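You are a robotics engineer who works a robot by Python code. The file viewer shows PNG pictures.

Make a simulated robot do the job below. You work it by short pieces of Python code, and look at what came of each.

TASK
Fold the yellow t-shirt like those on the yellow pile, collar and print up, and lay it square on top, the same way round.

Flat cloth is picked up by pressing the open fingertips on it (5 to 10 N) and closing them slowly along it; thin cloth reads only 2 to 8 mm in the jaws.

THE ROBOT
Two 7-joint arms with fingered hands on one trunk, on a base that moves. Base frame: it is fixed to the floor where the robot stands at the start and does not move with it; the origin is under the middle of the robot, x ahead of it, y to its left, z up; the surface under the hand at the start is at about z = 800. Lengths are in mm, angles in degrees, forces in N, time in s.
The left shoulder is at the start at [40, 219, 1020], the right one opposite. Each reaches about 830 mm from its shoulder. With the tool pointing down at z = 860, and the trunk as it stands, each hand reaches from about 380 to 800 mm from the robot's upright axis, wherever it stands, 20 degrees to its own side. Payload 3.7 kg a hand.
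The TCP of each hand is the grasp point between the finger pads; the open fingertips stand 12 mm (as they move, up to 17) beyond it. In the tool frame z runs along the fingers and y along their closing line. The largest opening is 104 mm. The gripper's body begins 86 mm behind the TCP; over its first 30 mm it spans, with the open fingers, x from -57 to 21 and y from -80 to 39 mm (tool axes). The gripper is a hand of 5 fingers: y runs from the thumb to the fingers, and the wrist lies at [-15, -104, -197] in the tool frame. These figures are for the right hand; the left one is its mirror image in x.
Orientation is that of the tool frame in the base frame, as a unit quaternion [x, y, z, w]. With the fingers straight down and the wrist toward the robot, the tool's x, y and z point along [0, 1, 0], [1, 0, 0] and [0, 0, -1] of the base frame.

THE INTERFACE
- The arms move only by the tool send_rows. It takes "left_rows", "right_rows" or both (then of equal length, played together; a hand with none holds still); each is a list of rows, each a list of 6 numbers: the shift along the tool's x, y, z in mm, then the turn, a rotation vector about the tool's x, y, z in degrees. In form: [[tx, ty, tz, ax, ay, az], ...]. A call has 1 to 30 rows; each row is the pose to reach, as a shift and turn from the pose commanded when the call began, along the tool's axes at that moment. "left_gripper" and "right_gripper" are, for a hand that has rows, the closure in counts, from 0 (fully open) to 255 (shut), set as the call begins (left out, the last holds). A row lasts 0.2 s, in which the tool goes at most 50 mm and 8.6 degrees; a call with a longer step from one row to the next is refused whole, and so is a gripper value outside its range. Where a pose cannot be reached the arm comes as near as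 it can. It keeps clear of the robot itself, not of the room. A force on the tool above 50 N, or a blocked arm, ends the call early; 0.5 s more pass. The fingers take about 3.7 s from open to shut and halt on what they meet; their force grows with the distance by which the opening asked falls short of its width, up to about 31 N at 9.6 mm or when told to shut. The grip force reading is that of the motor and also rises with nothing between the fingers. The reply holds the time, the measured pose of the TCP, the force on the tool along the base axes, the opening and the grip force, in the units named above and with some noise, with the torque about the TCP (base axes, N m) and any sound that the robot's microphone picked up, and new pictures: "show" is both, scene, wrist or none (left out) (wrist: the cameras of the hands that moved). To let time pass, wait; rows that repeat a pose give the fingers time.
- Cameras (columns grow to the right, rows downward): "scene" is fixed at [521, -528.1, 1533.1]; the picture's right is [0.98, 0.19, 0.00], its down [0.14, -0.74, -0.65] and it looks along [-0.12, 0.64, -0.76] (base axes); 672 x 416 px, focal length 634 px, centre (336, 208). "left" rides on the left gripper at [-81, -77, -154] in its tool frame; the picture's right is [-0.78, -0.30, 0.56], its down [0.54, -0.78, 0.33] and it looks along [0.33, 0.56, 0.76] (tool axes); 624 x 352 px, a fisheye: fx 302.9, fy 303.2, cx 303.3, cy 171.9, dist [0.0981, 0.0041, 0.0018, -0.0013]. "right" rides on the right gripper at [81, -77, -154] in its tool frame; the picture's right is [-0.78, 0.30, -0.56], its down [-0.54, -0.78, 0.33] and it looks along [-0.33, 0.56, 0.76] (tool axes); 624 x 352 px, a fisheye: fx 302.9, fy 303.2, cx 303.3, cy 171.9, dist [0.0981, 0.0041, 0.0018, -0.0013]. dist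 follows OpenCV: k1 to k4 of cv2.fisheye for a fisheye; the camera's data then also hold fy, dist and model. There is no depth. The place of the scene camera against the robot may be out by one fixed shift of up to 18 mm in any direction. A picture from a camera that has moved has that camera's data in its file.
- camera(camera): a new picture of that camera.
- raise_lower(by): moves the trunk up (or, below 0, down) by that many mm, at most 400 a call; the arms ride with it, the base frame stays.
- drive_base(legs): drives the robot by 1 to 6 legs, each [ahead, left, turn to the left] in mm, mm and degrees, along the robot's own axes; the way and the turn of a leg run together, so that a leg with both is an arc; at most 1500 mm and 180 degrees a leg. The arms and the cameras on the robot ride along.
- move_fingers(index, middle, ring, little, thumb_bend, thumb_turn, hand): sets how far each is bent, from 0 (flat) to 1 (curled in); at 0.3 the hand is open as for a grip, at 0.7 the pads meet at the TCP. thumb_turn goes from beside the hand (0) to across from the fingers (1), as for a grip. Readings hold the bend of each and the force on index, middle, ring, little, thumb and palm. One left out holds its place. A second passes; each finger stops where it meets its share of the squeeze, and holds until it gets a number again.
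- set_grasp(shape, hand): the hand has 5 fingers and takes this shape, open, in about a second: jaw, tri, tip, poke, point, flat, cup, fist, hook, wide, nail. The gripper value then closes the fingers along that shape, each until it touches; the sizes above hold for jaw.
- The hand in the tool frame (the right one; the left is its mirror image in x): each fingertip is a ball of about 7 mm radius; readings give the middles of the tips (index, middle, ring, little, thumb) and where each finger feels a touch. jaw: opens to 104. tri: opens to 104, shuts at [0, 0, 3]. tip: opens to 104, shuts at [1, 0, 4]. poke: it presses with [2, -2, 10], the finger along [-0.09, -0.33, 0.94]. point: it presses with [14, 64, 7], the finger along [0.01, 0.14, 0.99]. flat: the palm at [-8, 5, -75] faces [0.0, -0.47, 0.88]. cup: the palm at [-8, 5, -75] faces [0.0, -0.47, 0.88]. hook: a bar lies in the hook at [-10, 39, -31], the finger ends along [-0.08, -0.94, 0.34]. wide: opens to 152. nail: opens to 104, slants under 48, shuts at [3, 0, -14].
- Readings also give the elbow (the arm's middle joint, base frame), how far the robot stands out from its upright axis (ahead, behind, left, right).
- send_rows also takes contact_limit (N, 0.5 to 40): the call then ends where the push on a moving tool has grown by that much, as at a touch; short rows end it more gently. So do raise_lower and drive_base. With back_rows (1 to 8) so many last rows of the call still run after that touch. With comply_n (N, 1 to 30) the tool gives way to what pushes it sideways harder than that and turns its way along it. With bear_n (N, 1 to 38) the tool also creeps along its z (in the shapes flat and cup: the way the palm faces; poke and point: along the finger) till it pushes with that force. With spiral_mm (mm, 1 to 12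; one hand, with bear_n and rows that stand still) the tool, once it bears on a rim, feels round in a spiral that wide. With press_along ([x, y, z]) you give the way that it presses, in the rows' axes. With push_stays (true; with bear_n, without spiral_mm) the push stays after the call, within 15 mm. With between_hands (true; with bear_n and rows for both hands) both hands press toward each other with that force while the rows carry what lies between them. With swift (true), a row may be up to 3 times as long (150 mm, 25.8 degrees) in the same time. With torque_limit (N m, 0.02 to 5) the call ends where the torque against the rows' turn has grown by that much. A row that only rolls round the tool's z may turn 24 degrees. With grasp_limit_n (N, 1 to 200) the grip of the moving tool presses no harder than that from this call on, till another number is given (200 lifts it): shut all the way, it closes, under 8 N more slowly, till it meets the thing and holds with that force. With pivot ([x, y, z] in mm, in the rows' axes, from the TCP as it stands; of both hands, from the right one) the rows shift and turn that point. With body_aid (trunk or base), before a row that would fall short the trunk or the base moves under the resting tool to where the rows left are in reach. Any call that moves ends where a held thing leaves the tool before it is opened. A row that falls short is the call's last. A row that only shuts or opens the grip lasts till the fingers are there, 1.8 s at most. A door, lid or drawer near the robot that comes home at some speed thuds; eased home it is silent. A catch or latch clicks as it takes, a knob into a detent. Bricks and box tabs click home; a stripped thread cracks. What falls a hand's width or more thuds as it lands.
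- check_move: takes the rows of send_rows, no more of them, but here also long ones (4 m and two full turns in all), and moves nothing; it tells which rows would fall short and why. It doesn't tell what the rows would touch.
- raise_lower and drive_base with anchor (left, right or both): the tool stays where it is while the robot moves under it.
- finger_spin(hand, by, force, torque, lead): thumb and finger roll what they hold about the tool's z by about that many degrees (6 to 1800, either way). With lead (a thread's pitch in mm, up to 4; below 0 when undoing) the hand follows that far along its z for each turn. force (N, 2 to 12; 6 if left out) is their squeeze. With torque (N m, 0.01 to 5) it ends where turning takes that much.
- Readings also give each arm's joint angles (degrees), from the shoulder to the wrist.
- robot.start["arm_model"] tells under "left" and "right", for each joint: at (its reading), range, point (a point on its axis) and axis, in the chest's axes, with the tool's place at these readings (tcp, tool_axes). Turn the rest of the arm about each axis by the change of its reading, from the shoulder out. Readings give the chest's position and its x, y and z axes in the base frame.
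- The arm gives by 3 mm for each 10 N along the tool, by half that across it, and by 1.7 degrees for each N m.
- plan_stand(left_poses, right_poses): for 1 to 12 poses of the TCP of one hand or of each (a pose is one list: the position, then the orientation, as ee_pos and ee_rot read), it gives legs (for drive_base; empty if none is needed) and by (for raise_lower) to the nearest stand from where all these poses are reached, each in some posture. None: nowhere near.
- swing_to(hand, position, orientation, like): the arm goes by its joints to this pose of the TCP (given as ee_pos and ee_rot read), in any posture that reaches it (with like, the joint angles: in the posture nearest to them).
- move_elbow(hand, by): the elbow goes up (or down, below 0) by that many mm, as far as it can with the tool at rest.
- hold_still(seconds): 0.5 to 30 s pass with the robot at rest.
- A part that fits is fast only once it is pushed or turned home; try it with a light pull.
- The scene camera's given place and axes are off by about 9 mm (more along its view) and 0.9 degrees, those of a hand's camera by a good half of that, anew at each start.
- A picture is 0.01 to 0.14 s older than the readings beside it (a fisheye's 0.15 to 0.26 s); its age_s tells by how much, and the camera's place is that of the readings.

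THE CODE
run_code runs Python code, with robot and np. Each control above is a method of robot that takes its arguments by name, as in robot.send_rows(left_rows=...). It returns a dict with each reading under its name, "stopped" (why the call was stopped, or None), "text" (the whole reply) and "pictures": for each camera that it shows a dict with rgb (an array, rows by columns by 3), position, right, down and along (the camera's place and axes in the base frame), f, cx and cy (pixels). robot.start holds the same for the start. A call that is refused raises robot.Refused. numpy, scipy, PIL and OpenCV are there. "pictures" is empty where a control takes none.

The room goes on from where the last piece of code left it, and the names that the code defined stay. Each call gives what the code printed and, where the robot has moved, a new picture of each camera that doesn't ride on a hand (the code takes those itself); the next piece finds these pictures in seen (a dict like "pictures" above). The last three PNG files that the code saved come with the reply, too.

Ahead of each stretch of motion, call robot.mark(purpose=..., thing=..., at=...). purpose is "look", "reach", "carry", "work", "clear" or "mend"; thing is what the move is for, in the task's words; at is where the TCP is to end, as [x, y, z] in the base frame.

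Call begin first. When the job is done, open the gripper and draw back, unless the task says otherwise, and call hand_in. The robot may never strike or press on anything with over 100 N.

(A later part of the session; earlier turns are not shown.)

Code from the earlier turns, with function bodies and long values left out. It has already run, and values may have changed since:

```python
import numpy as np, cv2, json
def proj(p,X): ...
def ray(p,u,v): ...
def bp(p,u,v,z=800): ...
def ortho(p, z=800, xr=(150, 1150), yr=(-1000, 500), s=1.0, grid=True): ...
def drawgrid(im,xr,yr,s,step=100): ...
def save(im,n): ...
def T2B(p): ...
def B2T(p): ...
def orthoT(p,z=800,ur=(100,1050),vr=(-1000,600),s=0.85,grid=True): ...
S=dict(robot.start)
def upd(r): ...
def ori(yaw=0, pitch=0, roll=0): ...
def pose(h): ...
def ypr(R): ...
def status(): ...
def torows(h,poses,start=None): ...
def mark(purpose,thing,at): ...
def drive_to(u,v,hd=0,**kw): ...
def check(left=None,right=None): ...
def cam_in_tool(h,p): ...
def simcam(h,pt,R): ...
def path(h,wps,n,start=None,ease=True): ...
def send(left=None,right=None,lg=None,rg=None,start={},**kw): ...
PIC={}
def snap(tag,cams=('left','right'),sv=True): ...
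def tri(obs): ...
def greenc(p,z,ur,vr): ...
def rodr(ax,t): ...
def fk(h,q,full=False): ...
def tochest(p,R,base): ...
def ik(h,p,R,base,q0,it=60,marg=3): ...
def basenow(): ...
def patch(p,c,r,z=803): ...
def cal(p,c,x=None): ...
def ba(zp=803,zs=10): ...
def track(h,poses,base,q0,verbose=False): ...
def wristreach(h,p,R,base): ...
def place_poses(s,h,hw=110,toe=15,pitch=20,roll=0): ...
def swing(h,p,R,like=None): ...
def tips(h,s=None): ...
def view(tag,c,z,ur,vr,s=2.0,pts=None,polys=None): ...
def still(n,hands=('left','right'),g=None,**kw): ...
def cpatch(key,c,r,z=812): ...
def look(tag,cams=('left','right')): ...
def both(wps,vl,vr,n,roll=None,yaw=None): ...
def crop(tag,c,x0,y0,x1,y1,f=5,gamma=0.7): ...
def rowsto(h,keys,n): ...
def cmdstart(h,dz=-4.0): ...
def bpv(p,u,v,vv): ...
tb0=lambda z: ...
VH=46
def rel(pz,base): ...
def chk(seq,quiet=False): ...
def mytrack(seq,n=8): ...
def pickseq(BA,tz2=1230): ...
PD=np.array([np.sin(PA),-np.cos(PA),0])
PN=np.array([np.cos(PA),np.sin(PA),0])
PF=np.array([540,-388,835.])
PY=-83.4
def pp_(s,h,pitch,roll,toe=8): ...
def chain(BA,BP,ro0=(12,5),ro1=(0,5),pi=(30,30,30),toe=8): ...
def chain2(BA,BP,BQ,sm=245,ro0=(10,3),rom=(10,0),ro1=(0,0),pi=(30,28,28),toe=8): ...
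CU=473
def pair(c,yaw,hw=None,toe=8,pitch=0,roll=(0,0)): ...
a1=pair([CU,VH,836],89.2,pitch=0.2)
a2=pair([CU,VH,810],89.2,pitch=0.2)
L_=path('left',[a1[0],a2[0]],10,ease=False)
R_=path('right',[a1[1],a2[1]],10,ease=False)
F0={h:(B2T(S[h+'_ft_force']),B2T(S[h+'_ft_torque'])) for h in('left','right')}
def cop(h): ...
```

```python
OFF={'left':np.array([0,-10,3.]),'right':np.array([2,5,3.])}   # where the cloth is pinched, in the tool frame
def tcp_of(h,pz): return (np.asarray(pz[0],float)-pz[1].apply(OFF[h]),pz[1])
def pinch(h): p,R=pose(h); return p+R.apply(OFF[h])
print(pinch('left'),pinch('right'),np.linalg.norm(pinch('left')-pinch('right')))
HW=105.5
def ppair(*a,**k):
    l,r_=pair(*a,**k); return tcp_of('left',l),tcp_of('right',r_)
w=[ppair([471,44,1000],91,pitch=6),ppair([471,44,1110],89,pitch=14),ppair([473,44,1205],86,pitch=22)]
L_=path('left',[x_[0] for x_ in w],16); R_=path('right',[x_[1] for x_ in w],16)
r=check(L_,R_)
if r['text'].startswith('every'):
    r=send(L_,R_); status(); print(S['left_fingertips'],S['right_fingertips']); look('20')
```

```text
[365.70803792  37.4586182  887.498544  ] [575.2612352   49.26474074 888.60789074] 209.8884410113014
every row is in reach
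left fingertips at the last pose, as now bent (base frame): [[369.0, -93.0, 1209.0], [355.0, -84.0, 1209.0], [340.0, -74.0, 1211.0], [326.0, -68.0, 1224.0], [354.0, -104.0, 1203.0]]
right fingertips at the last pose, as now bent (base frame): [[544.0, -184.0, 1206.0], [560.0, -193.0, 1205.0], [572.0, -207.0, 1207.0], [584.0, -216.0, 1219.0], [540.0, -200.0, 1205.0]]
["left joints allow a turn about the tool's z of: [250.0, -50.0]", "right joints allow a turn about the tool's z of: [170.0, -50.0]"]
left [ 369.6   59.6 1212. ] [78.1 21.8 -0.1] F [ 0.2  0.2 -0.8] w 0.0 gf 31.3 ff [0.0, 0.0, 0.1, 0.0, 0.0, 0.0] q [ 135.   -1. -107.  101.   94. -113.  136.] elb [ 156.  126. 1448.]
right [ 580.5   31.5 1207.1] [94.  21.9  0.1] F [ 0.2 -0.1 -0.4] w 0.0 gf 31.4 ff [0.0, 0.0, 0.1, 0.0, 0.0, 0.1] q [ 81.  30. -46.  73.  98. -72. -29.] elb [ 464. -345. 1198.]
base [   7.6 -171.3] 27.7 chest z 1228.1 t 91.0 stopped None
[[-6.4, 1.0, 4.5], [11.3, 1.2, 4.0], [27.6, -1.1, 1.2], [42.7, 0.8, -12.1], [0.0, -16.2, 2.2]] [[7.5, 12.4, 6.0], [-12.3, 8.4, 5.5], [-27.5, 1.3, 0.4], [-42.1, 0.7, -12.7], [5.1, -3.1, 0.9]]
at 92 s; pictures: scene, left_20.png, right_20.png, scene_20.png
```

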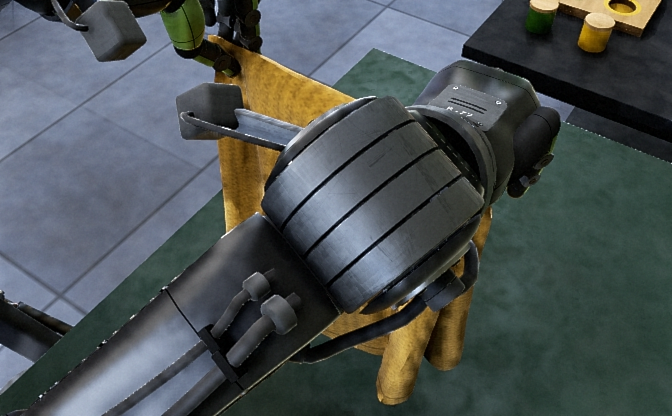

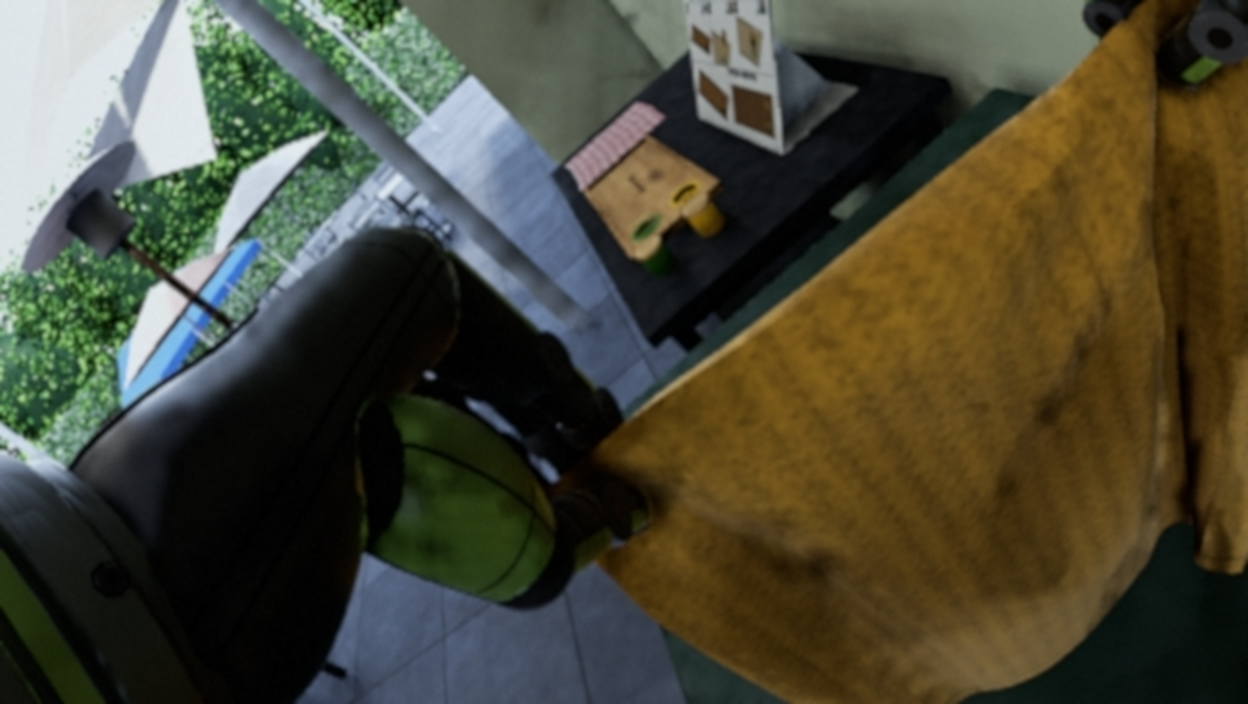

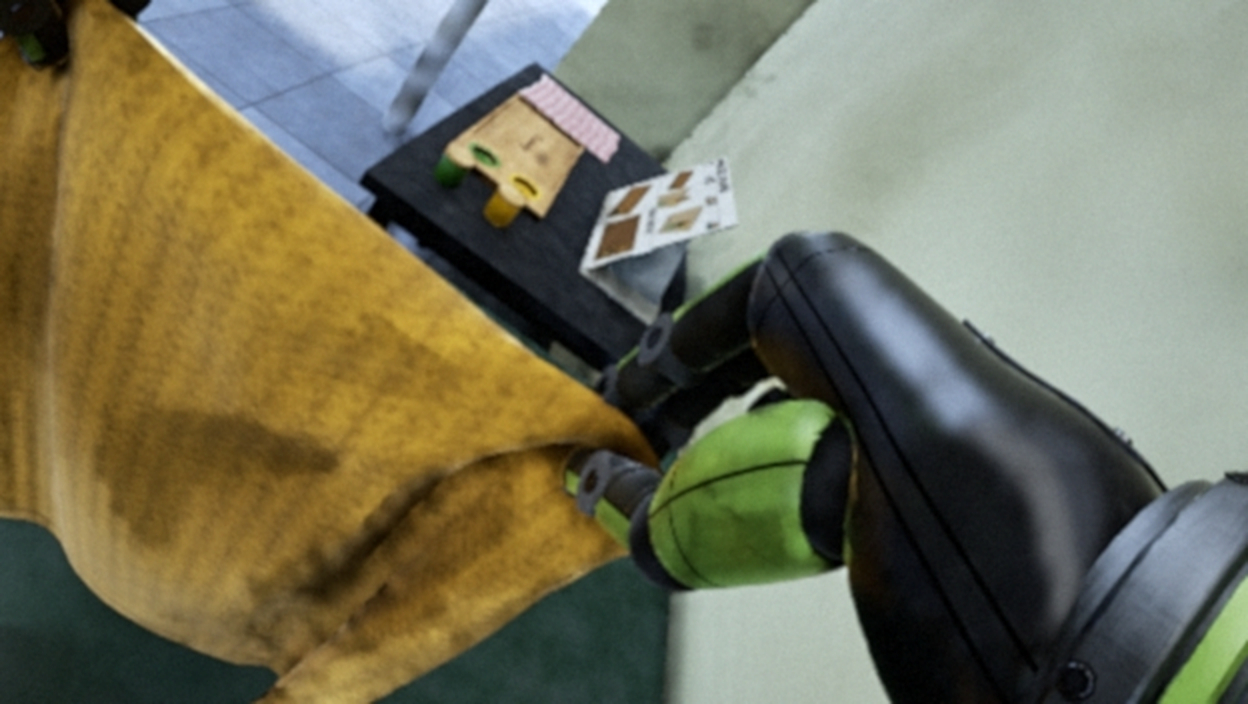

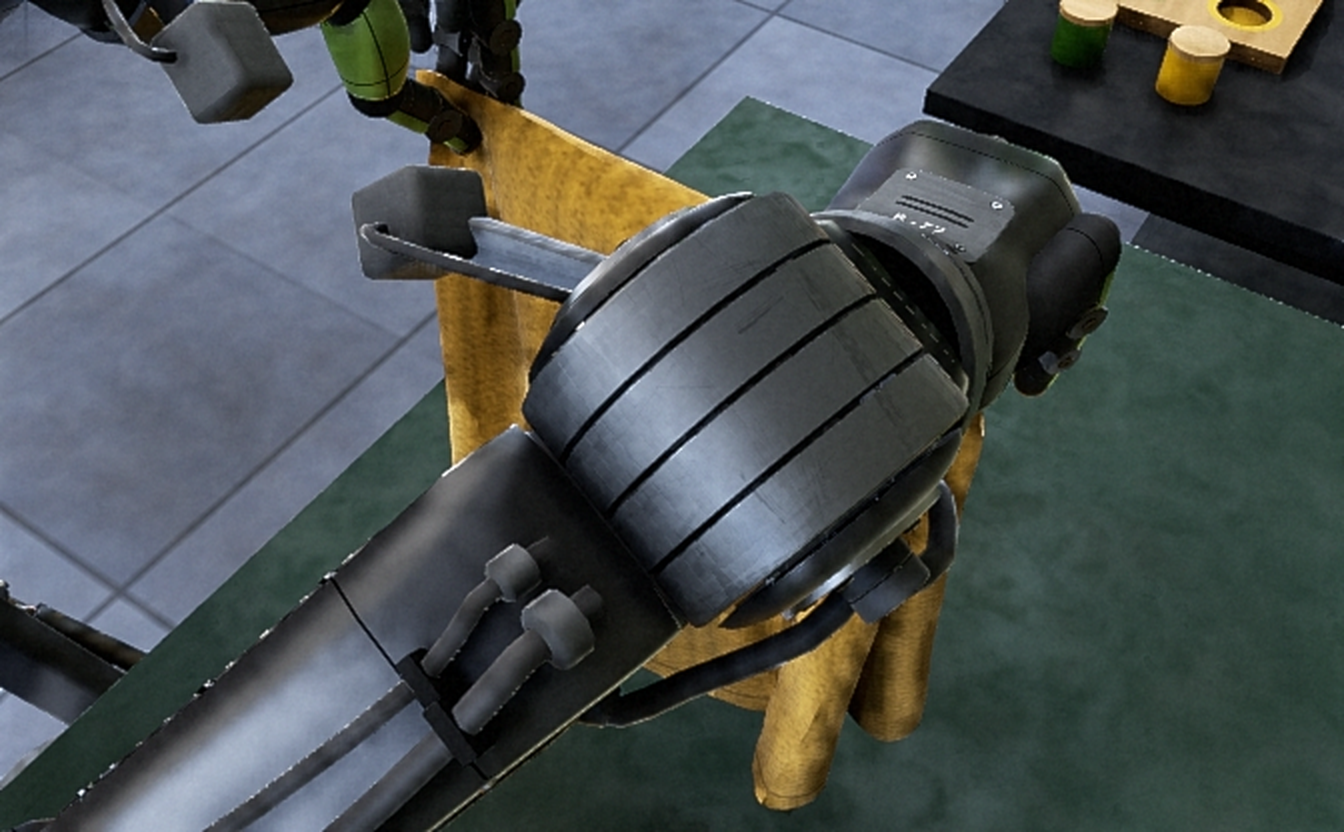

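```python
BP=(40,-380,-36,S['chest position'][2])
top=ppair(PF+PD*390+[0,0,375],PY,pitch=30,roll=(8,3))
mark('carry','yellow t-shirt',top[0][0])
b0=basenow()
ct=rel((PF+PD*390+[0,0,375],ori()),BP)[0]; yt=PY-BP[2]+b0[2]; ca=(pinch('left')+pinch('right'))/2
n=22; L_=[];R_=[]
for i in range(1,n+1):
    t=i/n; f=0.35*t+0.65*(0.5-0.5*np.cos(np.pi*t))
    l,r_=ppair(ca+(ct-ca)*f,86+(yt-86)*f,pitch=22+8*f,roll=(8*f,3*f)); L_.append(l); R_.append(r_)
print(ct,yt)
r=check(L_,R_)
if r['text'].startswith('every'):
    r=send(L_,R_); status(); look('21')
```

```text
[ 603.46159361  141.96870093 1210.        ] -19.700000000000006
every row is in reach
left fingertips at the last pose, as now bent (base frame): [[685.0, -41.0, 1214.0], [697.0, -30.0, 1216.0], [707.0, -16.0, 1220.0], [714.0, -3.0, 1234.0], [679.0, -24.0, 1208.0]]
right fingertips at the last pose, as now bent (base frame): [[548.0, -185.0, 1212.0], [535.0, -198.0, 1209.0], [518.0, -207.0, 1208.0], [505.0, -215.0, 1219.0], [533.0, -177.0, 1208.0]]
["left joints allow a turn about the tool's z of: [0.0, -20.0]", "right joints allow a turn about the tool's z of: [70.0, -190.0]"]
left [ 645.2  237.9 1218.5] [-27.8  29.9   8.3] F [-0.1 -0.  -0.8] w 0.0 gf 31.4 ff [0.0, 0.0, 0.0, 0.0, 0.1, 0.0] q [ 98.  13. -81.  30. 127. -47. -53.] elb [ 191.  234. 1279.]
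right [ 560.6   42.3 1210.2] [-11.9  30.4   3.1] F [-0.2 -0.1 -0.6] w 0.0 gf 31.4 ff [0.0, 0.0, 0.0, 0.0, 0.0, 0.0] q [ 104.   10.  -89.   89.   37. -116.  100.] elb [ 434. -232. 1306.]
base [   7.6 -171.3] 27.7 chest z 1228.9 t 97.4 stopped None
at 98 s; pictures: scene, left_21.png, right_21.png, scene_21.png
```

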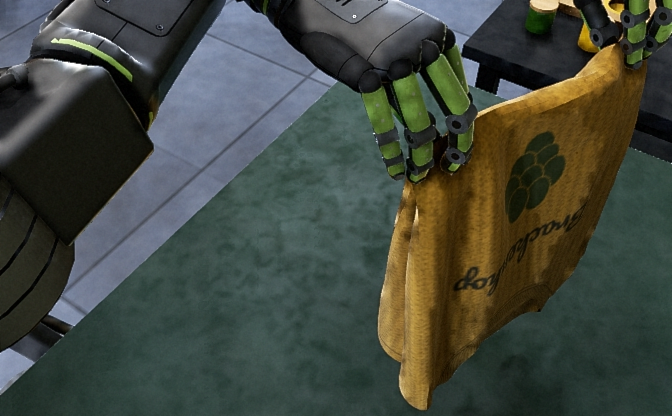

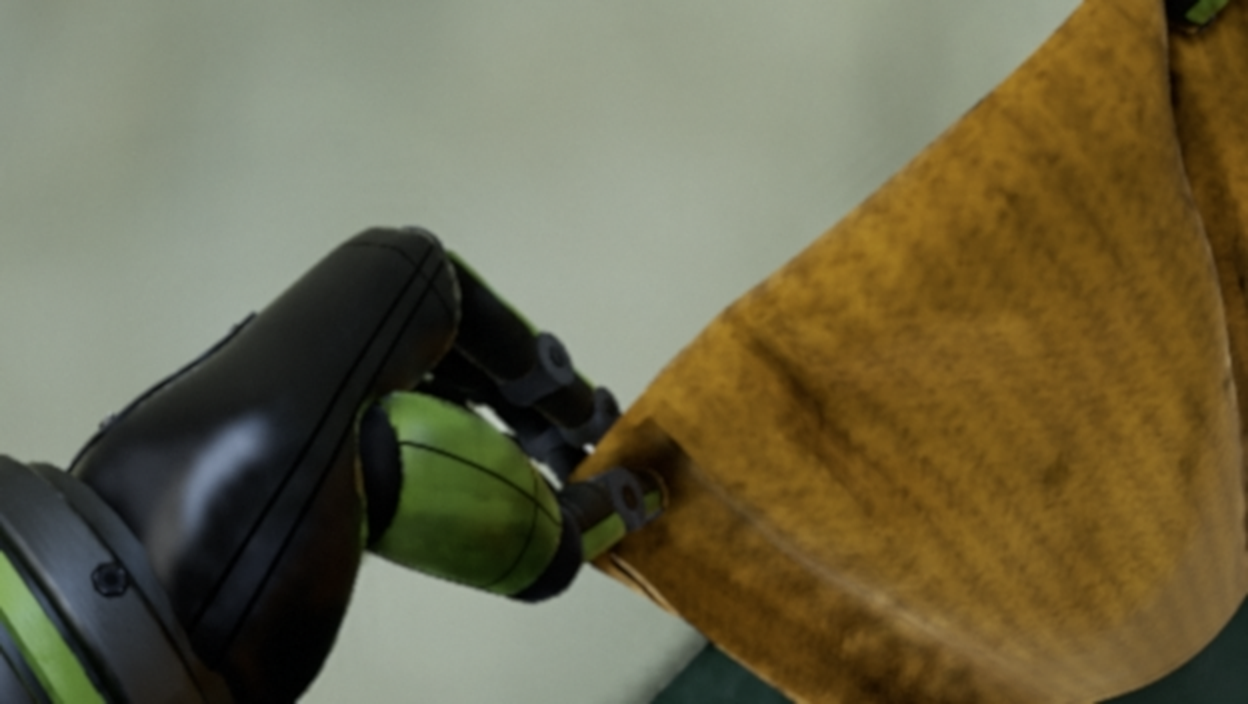

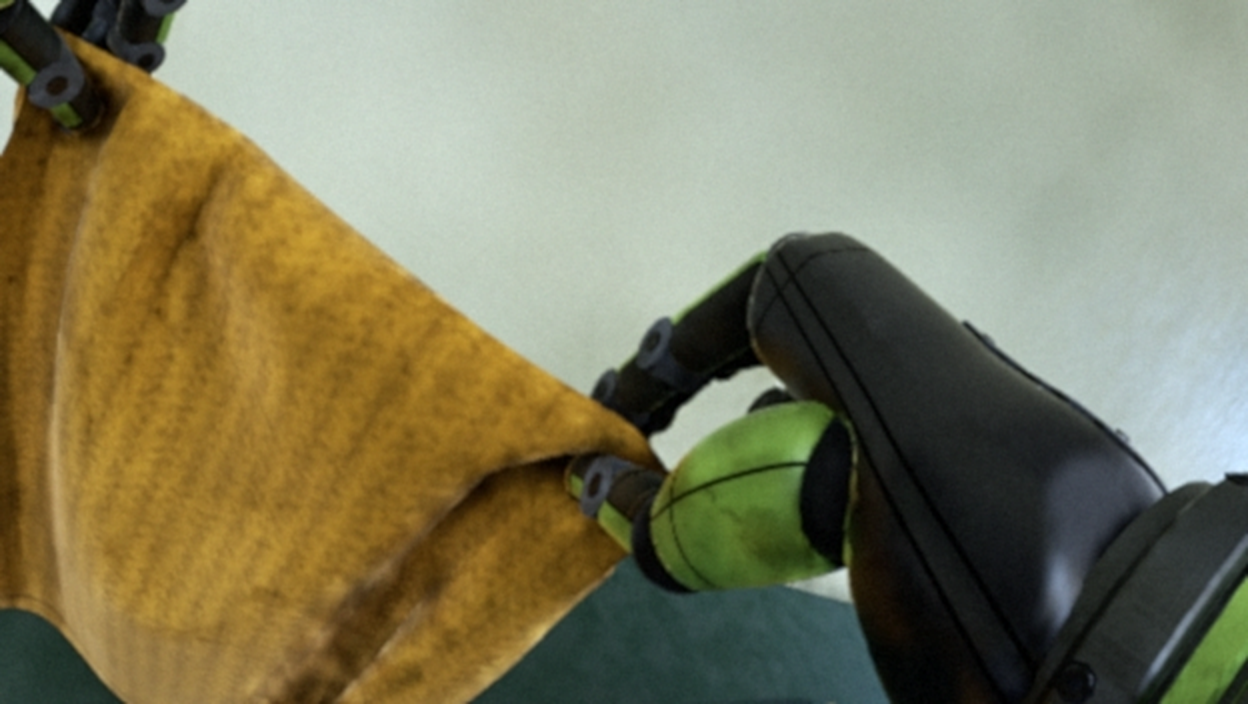

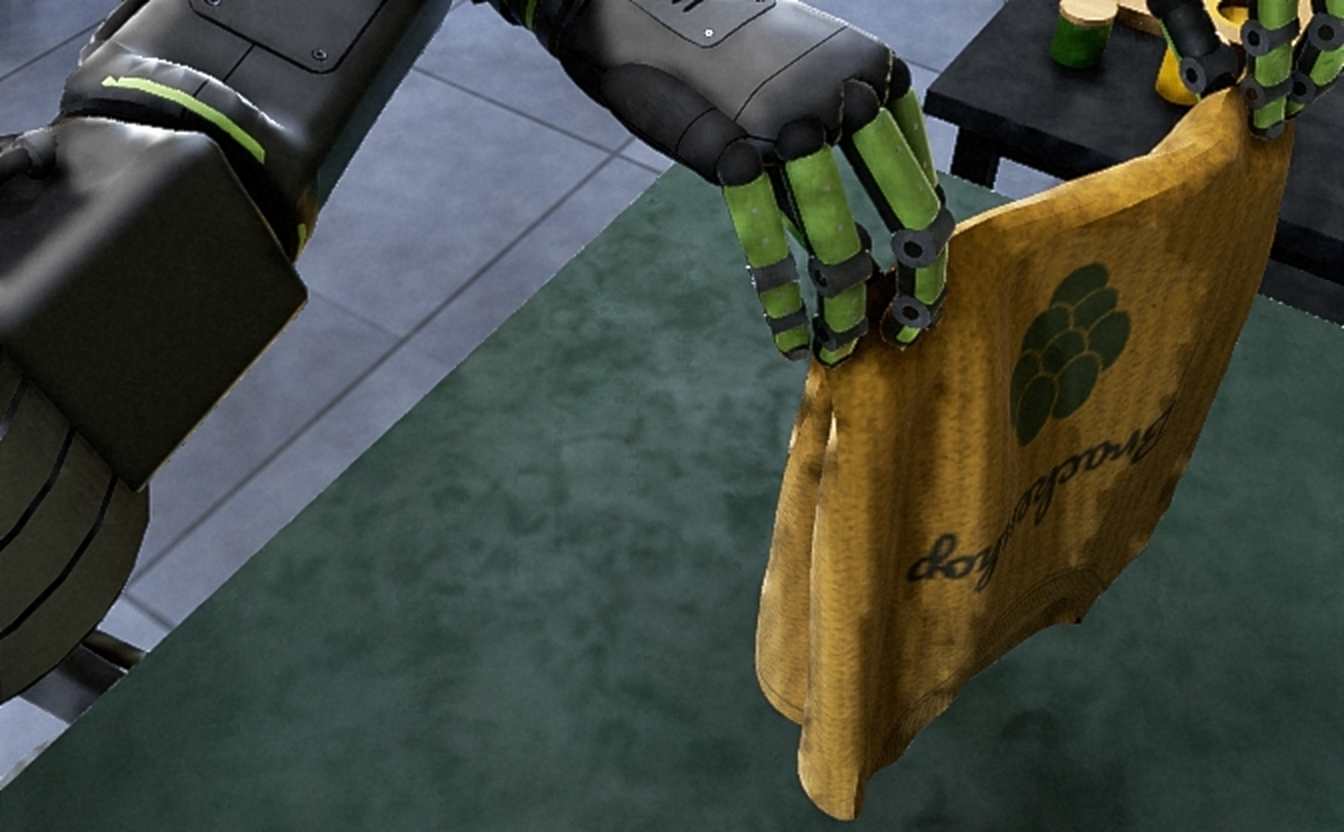

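```python
status()
p=cal(PIC['21']['scene'],'scene'); c0=B2T(p['position']); cm=(pinch('left')+pinch('right'))/2
fw=np.array([np.cos(np.radians(-19.7)),np.sin(np.radians(-19.7)),0]); lf=np.array([-fw[1],fw[0],0])
def onplane(u,v,off):
    d=B2T(ray(p,u,v)); t=(off-(c0-cm)@fw)/(d@fw); X=c0+d*t; return np.round([(X-cm)@lf,X[2]-cm[2]])
for off in(0,15,30): print(off,'collar tip L',onplane(539,311,off),'corner R',onplane(424,409,off),'grape tip',onplane(547,132,off))
for off in(-40,-20): print(off,'hem R',onplane(392,356,off))
print(np.linalg.norm(pinch('left')-pinch('right')),S['left_fingertips'],S['right_fingertips'])
def lp(s,h,pitch,roll=(0,0),toe=8): return ppair(PF+PD*s+[0,0,h],PY,toe=toe,pitch=pitch,roll=roll)
tz=S['chest position'][2]
for BP,BQ,sm in[((40,-380,-36,tz),(40,-190,-36,tz),215),((40,-380,-36,tz),(40,-200,-36,tz),225)]:
    mid=lp(sm,sm-40,28,(8,0))
    seq=[(lp(385,350,30,(8,3)),BP),(lp(300,260,30,(8,2)),BP),(mid,BP),(mid,tuple((np.array(BP)+BQ)/2)),(mid,BQ),(lp(120,95,28,(4,0)),BQ),(lp(14,30,28),BQ)]
    print(BP,BQ,chk(seq,True)[:400])
```

```text
left [ 645.2  237.9 1218.5] [-27.8  29.9   8.3] F [-0.1 -0.  -0.8] w 0.0 gf 31.4 ff [0.0, 0.0, 0.0, 0.0, 0.1, 0.0] q [ 98.  13. -81.  30. 127. -47. -53.] elb [ 191.  234. 1279.]
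right [ 560.6   42.3 1210.2] [-11.9  30.4   3.1] F [-0.2 -0.1 -0.6] w 0.0 gf 31.4 ff [0.0, 0.0, 0.0, 0.0, 0.0, 0.0] q [ 104.   10.  -89.   89.   37. -116.  100.] elb [ 434. -232. 1306.]
base [   7.6 -171.3] 27.7 chest z 1228.9 t 97.4 stopped None
0 collar tip L [ 182. -497.] corner R [ -43. -539.] grape tip [ 28. -53.]
15 collar tip L [ 144. -441.] corner R [ -65. -480.] grape tip [  1. -28.]
30 collar tip L [ 106. -385.] corner R [ -88. -421.] grape tip [-26.  -2.]
-40 hem R [ -82. -400.]
-20 hem R [-104. -344.]
211.29301686133826 [[-6.6, 1.8, 3.8], [11.4, -2.1, 3.2], [27.6, -1.1, 1.2], [42.7, 0.8, -12.1], [-6.8, -15.2, 1.7]] [[7.6, 12.3, 5.9], [-4.9, 10.6, 7.6], [-27.5, 1.3, 0.4], [-42.1, 0.7, -12.7], [3.1, -3.4, 1.0]]
(40, -380, -36, 1228.9) (40, -190, -36, 1228.9) every row is in reach
(40, -380, -36, 1228.9) (40, -200, -36, 1228.9) every row is in reach
at 98 s; pictures: scene
```

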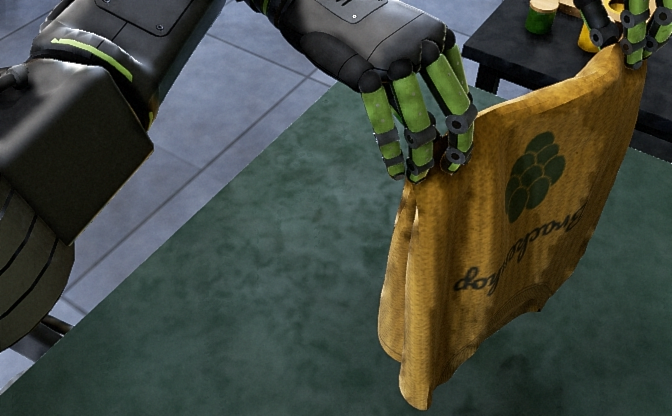

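```python
mark('carry','yellow t-shirt',lp(390,375,30,(8,3))[0][0])
r=drive_to(40,-380,-36); print([l for l in r['text'].split('\n') if not l.startswith(('left_','right_'))]); status(); print(S['left_fingertips'],S['right_fingertips'])
def pl(h):
    d=pinch(h)-PF; return np.round([d@PD,d@PN,d[2]])
print(pl('left'),pl('right')); look('22')
```

```text
['t: 102.0', 'trunk travel left (down, up): [-467.0, 5.0]', 'robot x, y, heading: [-111.5, -369.2, -58.8]', 'stands out: [790.0, 290.0, 340.0, 310.0]', 'chest position: [-106.5, -370.1, 1229.0]', 'chest axes: [[0.5174, -0.8557, -0.0043], [0.8558, 0.5174, -0.0002], [0.0024, -0.0035, 1.0]]']
left [ 692.1 -766.7 1217.6] [-91.2  29.9   7.9] F [ 0.1  0.1 -0.8] w 0.0 gf 30.7 ff [0.0, 0.0, 0.0, 0.0, 0.0, 0.0] q [ 98.  13. -81.  30. 127. -47. -53.] elb [ 487. -361. 1278.]
right [ 479.6 -778.5 1209.8] [-75.4  30.2   3.2] F [-0.1  0.1 -0.8] w 0.0 gf 31.3 ff [0.0, 0.0, 0.0, 0.0, 0.0, 0.1] q [ 104.   10.  -89.   88.   37. -116.  100.] elb [ 178. -786. 1306.]
base [  43.  -383.3] -35.6 chest z 1229.0 t 102.0 stopped None
[[-6.2, 2.4, 3.5], [10.8, -2.5, 1.8], [27.6, -1.1, 1.2], [42.7, 0.8, -12.1], [-9.1, -13.8, 1.8]] [[7.6, 11.3, 5.2], [-3.2, 12.5, 8.2], [-27.5, 1.3, 0.4], [-42.1, 0.7, -12.7], [1.7, -3.5, 0.0]]
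[387. 109. 375.] [ 386. -102.  375.]
at 103 s; pictures: scene, left_22.png, right_22.png, scene_22.png
```

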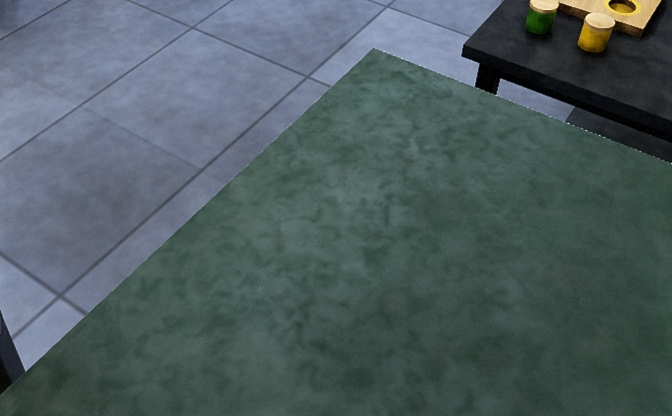

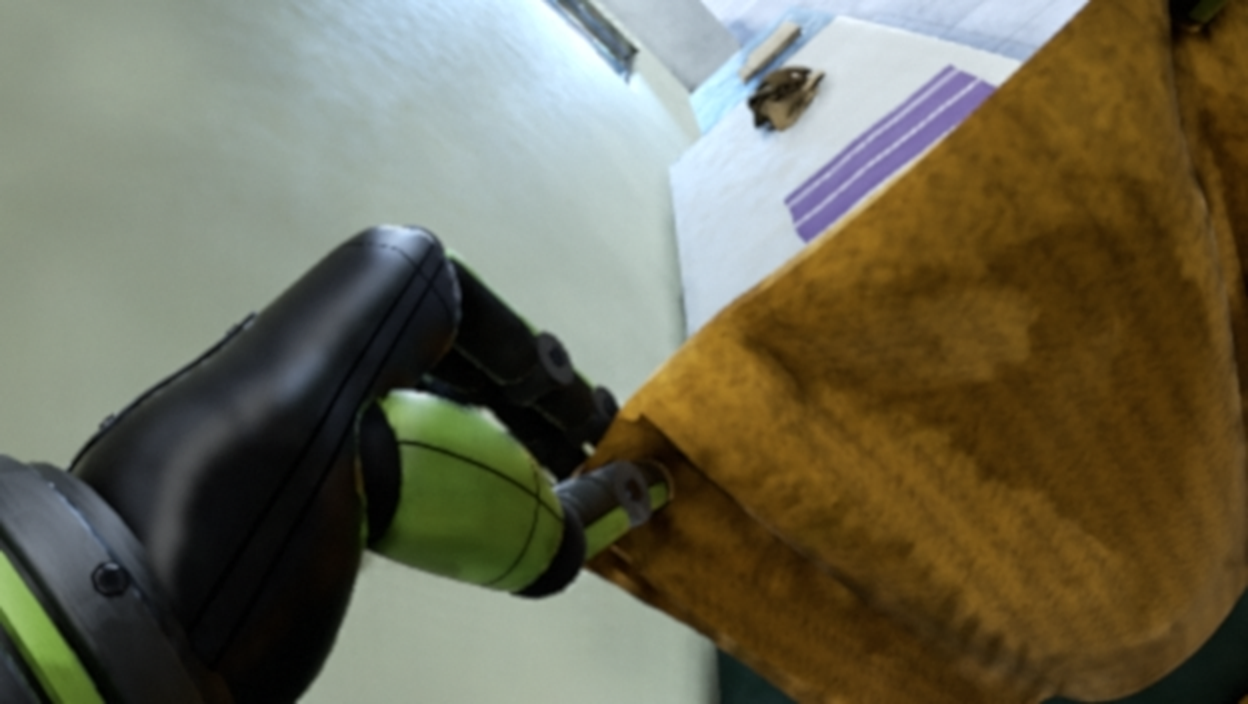

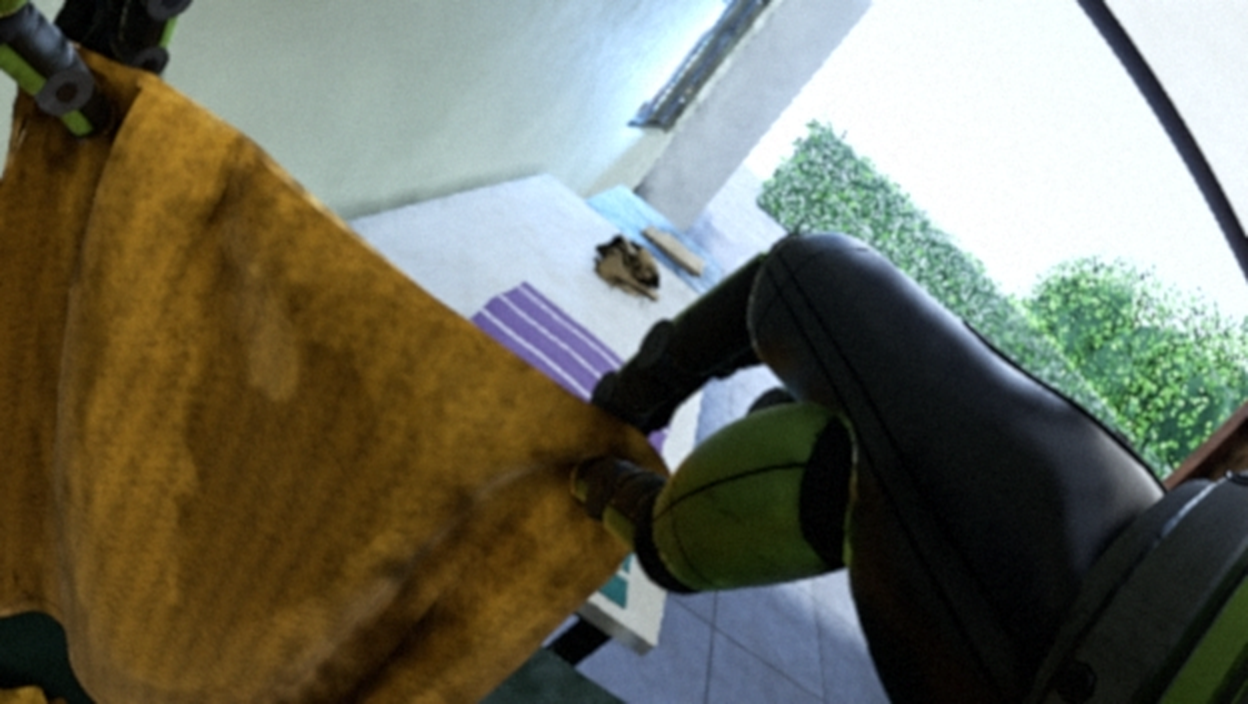

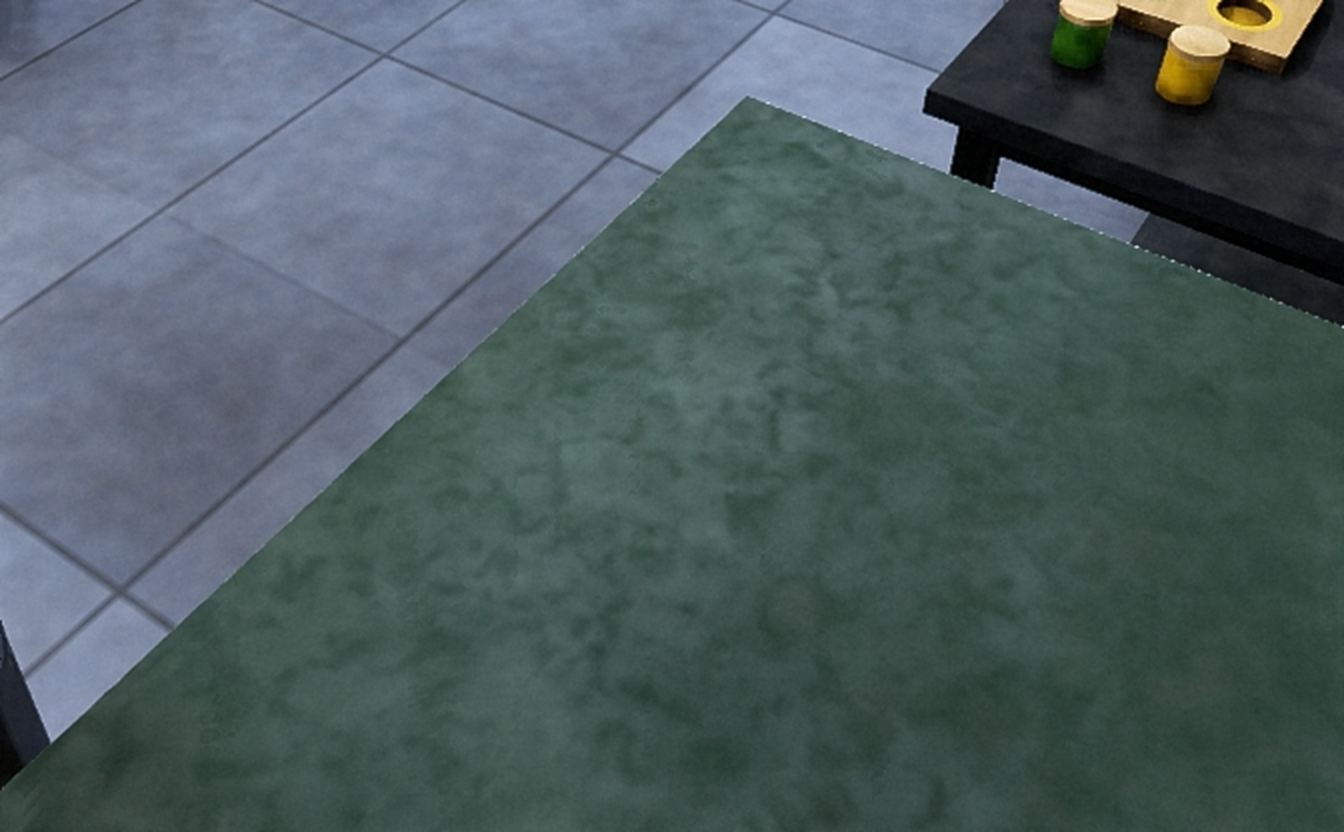

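```python
PILE=np.array([(405,-405),(540,-386),(675,-378),(718,-698),(665,-707),(651,-729),(578,-722),(506,-747),(490,-732),(440,-728)],float); PILE=np.c_[PILE,np.full(len(PILE),835.)]
def overlay(tag,c,f=2,gamma=0.7,extra=()):
    p=cal(PIC[tag][c],c); im=cv2.resize(p['rgb'],None,fx=f,fy=f,interpolation=cv2.INTER_CUBIC); im=(255*(im/255.)**gamma).astype(np.uint8)
    for poly,col in [(PILE,(0,255,255))]+list(extra):
        P_=np.vstack([np.linspace(poly[i],poly[(i+1)%len(poly)],12) for i in range(len(poly))])
        uv=(proj(p,T2B(P_))+0.5)*f-0.5
        for a,b in zip(uv[:-1],uv[1:]):
            if min(a.min(),b.min())>-3000: cv2.line(im,tuple(int(x) for x in a),tuple(int(x) for x in b),col,1)
    return im
save(np.hstack([overlay('22','right',4)[900:,:700],overlay('22','left',4)[900:,-700:]]),'cmp.png')
def plc(X): d=np.asarray(X)-PF; return np.round([d@PD,d@PN,d[2]])
for c,pts in(('right',[(2,307),(30,312),(36,340)]),('left',[(620,297),(580,338),(540,349)])):
    p=cal(PIC['22'][c],c); print(c,plc(B2T(p['position'])),[plc(B2T(bp(p,*q,900))) for q in pts])
```

```text
right [233. -50. 471.] [array([359.,  94.,  65.]), array([375.,  66.,  65.]), array([353.,  39.,  65.])]
left [247.  25. 462.] [array([377., -48.,  65.]), array([366.,  12.,  65.]), array([381.,  55.,  65.])]
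at 103 s; pictures: cmp.png
```

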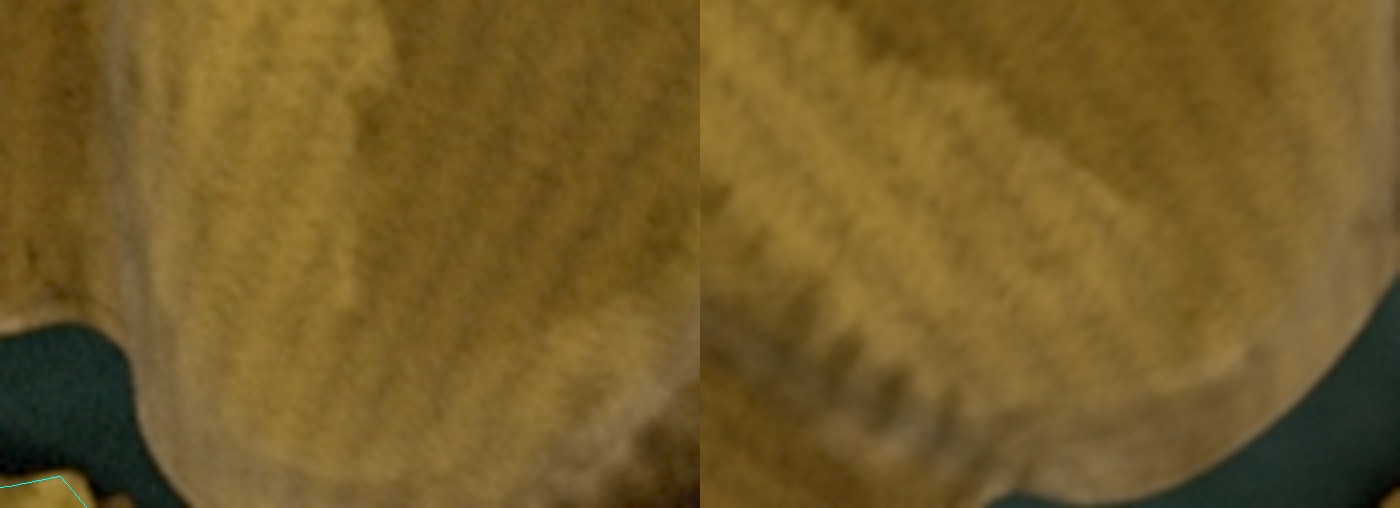

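```python
def laypath(wps,n):
    w=[lp(*a) for a in wps]; return path('left',[x_[0] for x_ in w],n),path('right',[x_[1] for x_ in w],n)
mark('carry','yellow t-shirt',lp(20,28,28)[0][0])
L_,R_=laypath([(366,322,30,(8,3)),(302,268,30,(8,2)),(215,193,28,(8,0))],15)
r=check(L_,R_)
if r['text'].startswith('every'):
    r=send(L_,R_); status(); print(pl('left'),pl('right')); look('23')
    save(overlay('23','left'),'left_o.png'); save(overlay('23','right'),'right_o.png')
```

```text
every row is in reach
left fingertips at the last pose, as now bent (base frame): [[373.0, -815.0, 1032.0], [391.0, -815.0, 1033.0], [407.0, -822.0, 1037.0], [421.0, -822.0, 1051.0], [377.0, -799.0, 1025.0]]
right fingertips at the last pose, as now bent (base frame): [[185.0, -752.0, 1028.0], [174.0, -752.0, 1028.0], [152.0, -736.0, 1028.0], [139.0, -728.0, 1039.0], [182.0, -737.0, 1026.0]]
["left joints allow a turn about the tool's z of: [80.0, -10.0]", "right joints allow a turn about the tool's z of: [20.0, -240.0]"]
left [ 669.4 -597.  1034.5] [-91.5  28.3   7.8] F [-0.3  0.1 -0.3] w 0.0 gf 31.0 ff [0.2, 0.0, 0.0, 0.1, 0.0, 0.0] q [ 77.  51. -82.  79. 125. -29. -56.] elb [ 511. -159. 1184.]
right [ 456.8 -607.4 1028.3] [-75.5  28.   -0.1] F [-0.3 -0.1 -0.4] w 0.0 gf 30.6 ff [0.0, 0.0, 0.0, 0.0, 0.0, 0.0] q [ 100.  -17. -113.   86.   61. -116.  138.] elb [ 252. -661. 1275.]
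base [  43.  -383.4] -35.6 chest z 1228.8 t 107.4 stopped None
[215. 106. 192.] [ 214. -105.  193.]
at 108 s; pictures: scene, scene_23.png, left_o.png, right_o.png
```

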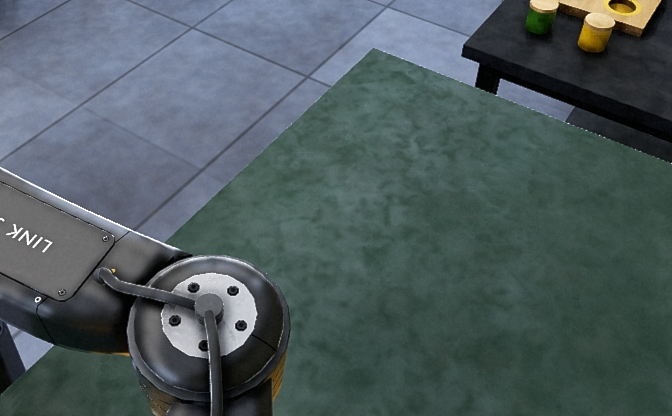

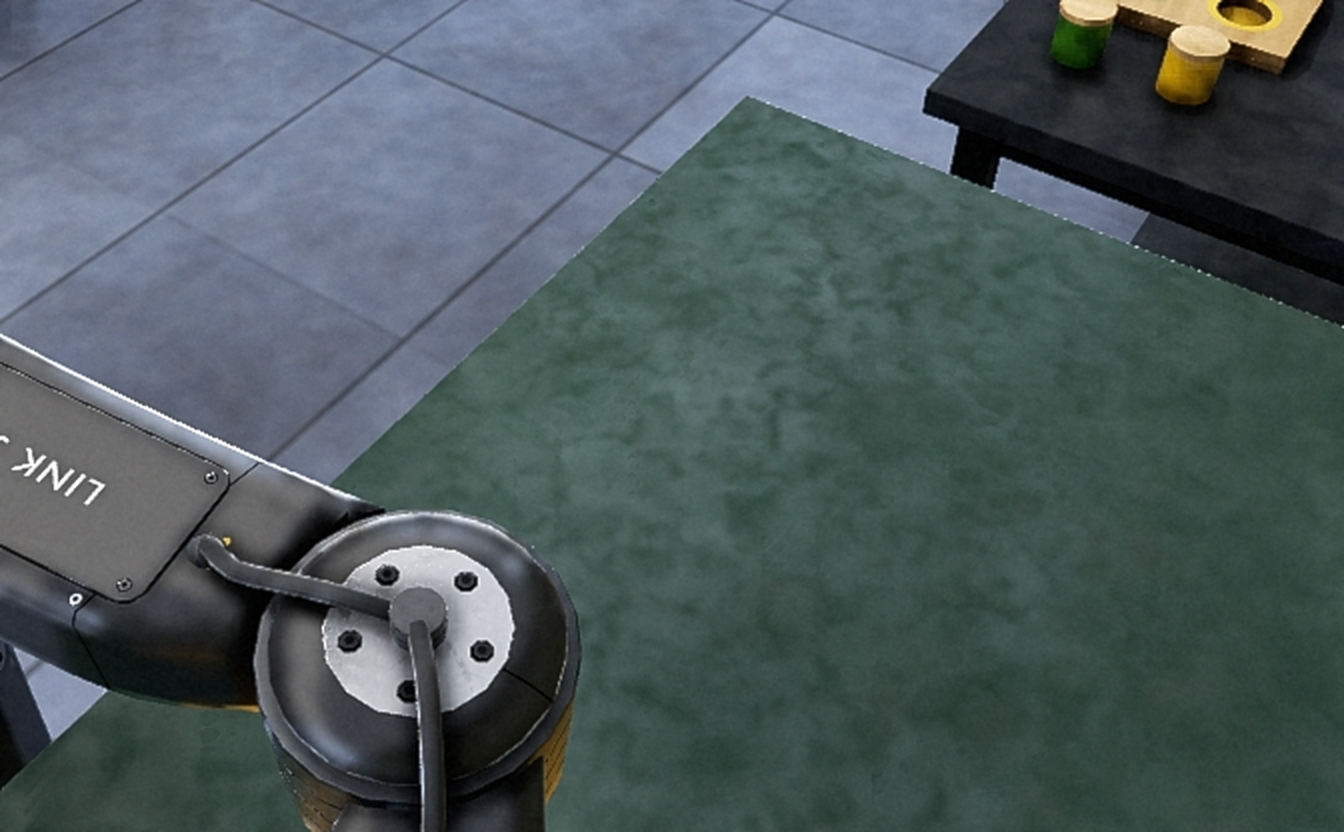

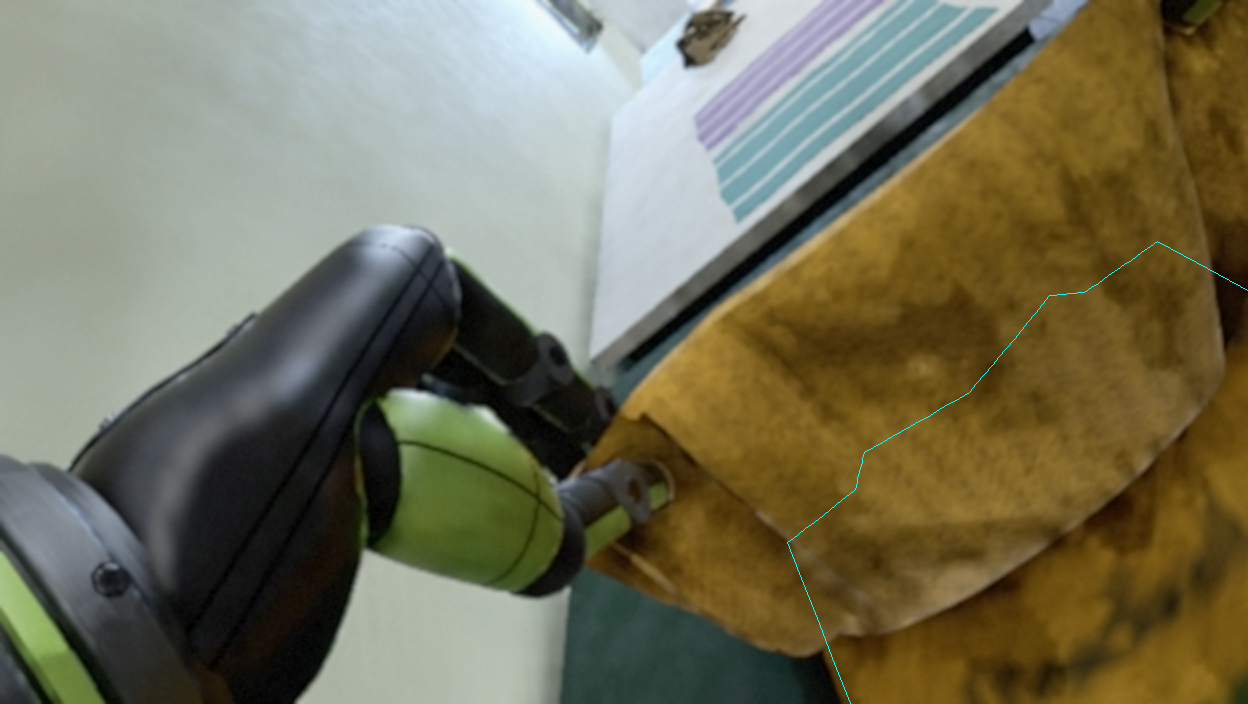

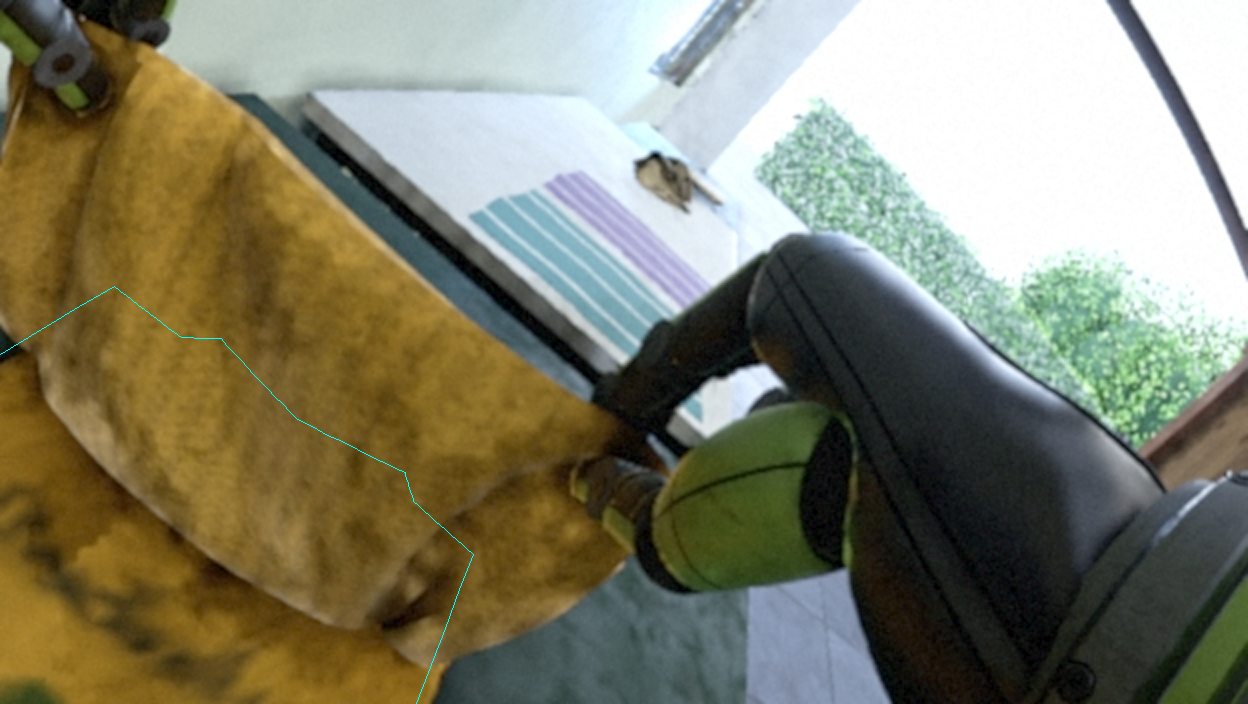

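```python
cur=(pose('left'),pose('right')); b0=basenow(); BQ=(43,-190,b0[2],b0[3])
seq=[(cur,tuple(np.array(b0)+(np.array(BQ)-b0)*f)) for f in(.33,.66,1)]+[(lp(130,118,28,(5,0)),BQ),(lp(70,68,28,(2,0)),BQ),(lp(20,28,28),BQ)]
t=chk(seq)
if t.startswith('every'):
    r=drive_to(43,-190,b0[2],anchor='both'); print([l for l in r['text'].split('\n') if not l.startswith(('left_','right_'))]); status(); print(pl('left'),pl('right')); look('24')
    save(overlay('24','left'),'left_o.png'); save(overlay('24','right'),'right_o.png')
```

```text
every row is in reach
['t: 112.4', 'trunk travel left (down, up): [-468.0, 4.0]', 'robot x, y, heading: [-31.1, -185.6, -58.5]', 'stands out: [790.0, 290.0, 330.0, 310.0]', 'chest position: [-30.0, -191.8, 1229.7]', 'chest axes: [[0.5181, -0.8553, -0.0045], [0.8553, 0.5181, 0.0], [0.0023, -0.0038, 1.0]]']
left [ 670.7 -597.3 1033.9] [-91.3  27.9   8.1] F [-0.2  0.1 -0.5] w 0.0 gf 31.0 ff [0.0, 0.0, 0.0, 0.1, 0.1, 0.0] q [ 80.  12. -78.  34. 124. -34. -62.] elb [ 483. -174. 1181.]
right [ 457.1 -606.7 1028. ] [-75.7  27.9   0.2] F [-0.1  0.3 -0.3] w 0.0 gf 30.9 ff [0.0, 0.0, 0.0, 0.0, 0.1, 0.0] q [ 104.    7. -122.   92.   50.  -98.  129.] elb [ 188. -584. 1297.]
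base [  44.5 -182.8] -35.3 chest z 1229.7 t 112.4 stopped None
[216. 107. 192.] [ 213. -105.  193.]
at 113 s; pictures: scene, scene_24.png, left_o.png, right_o.png
```

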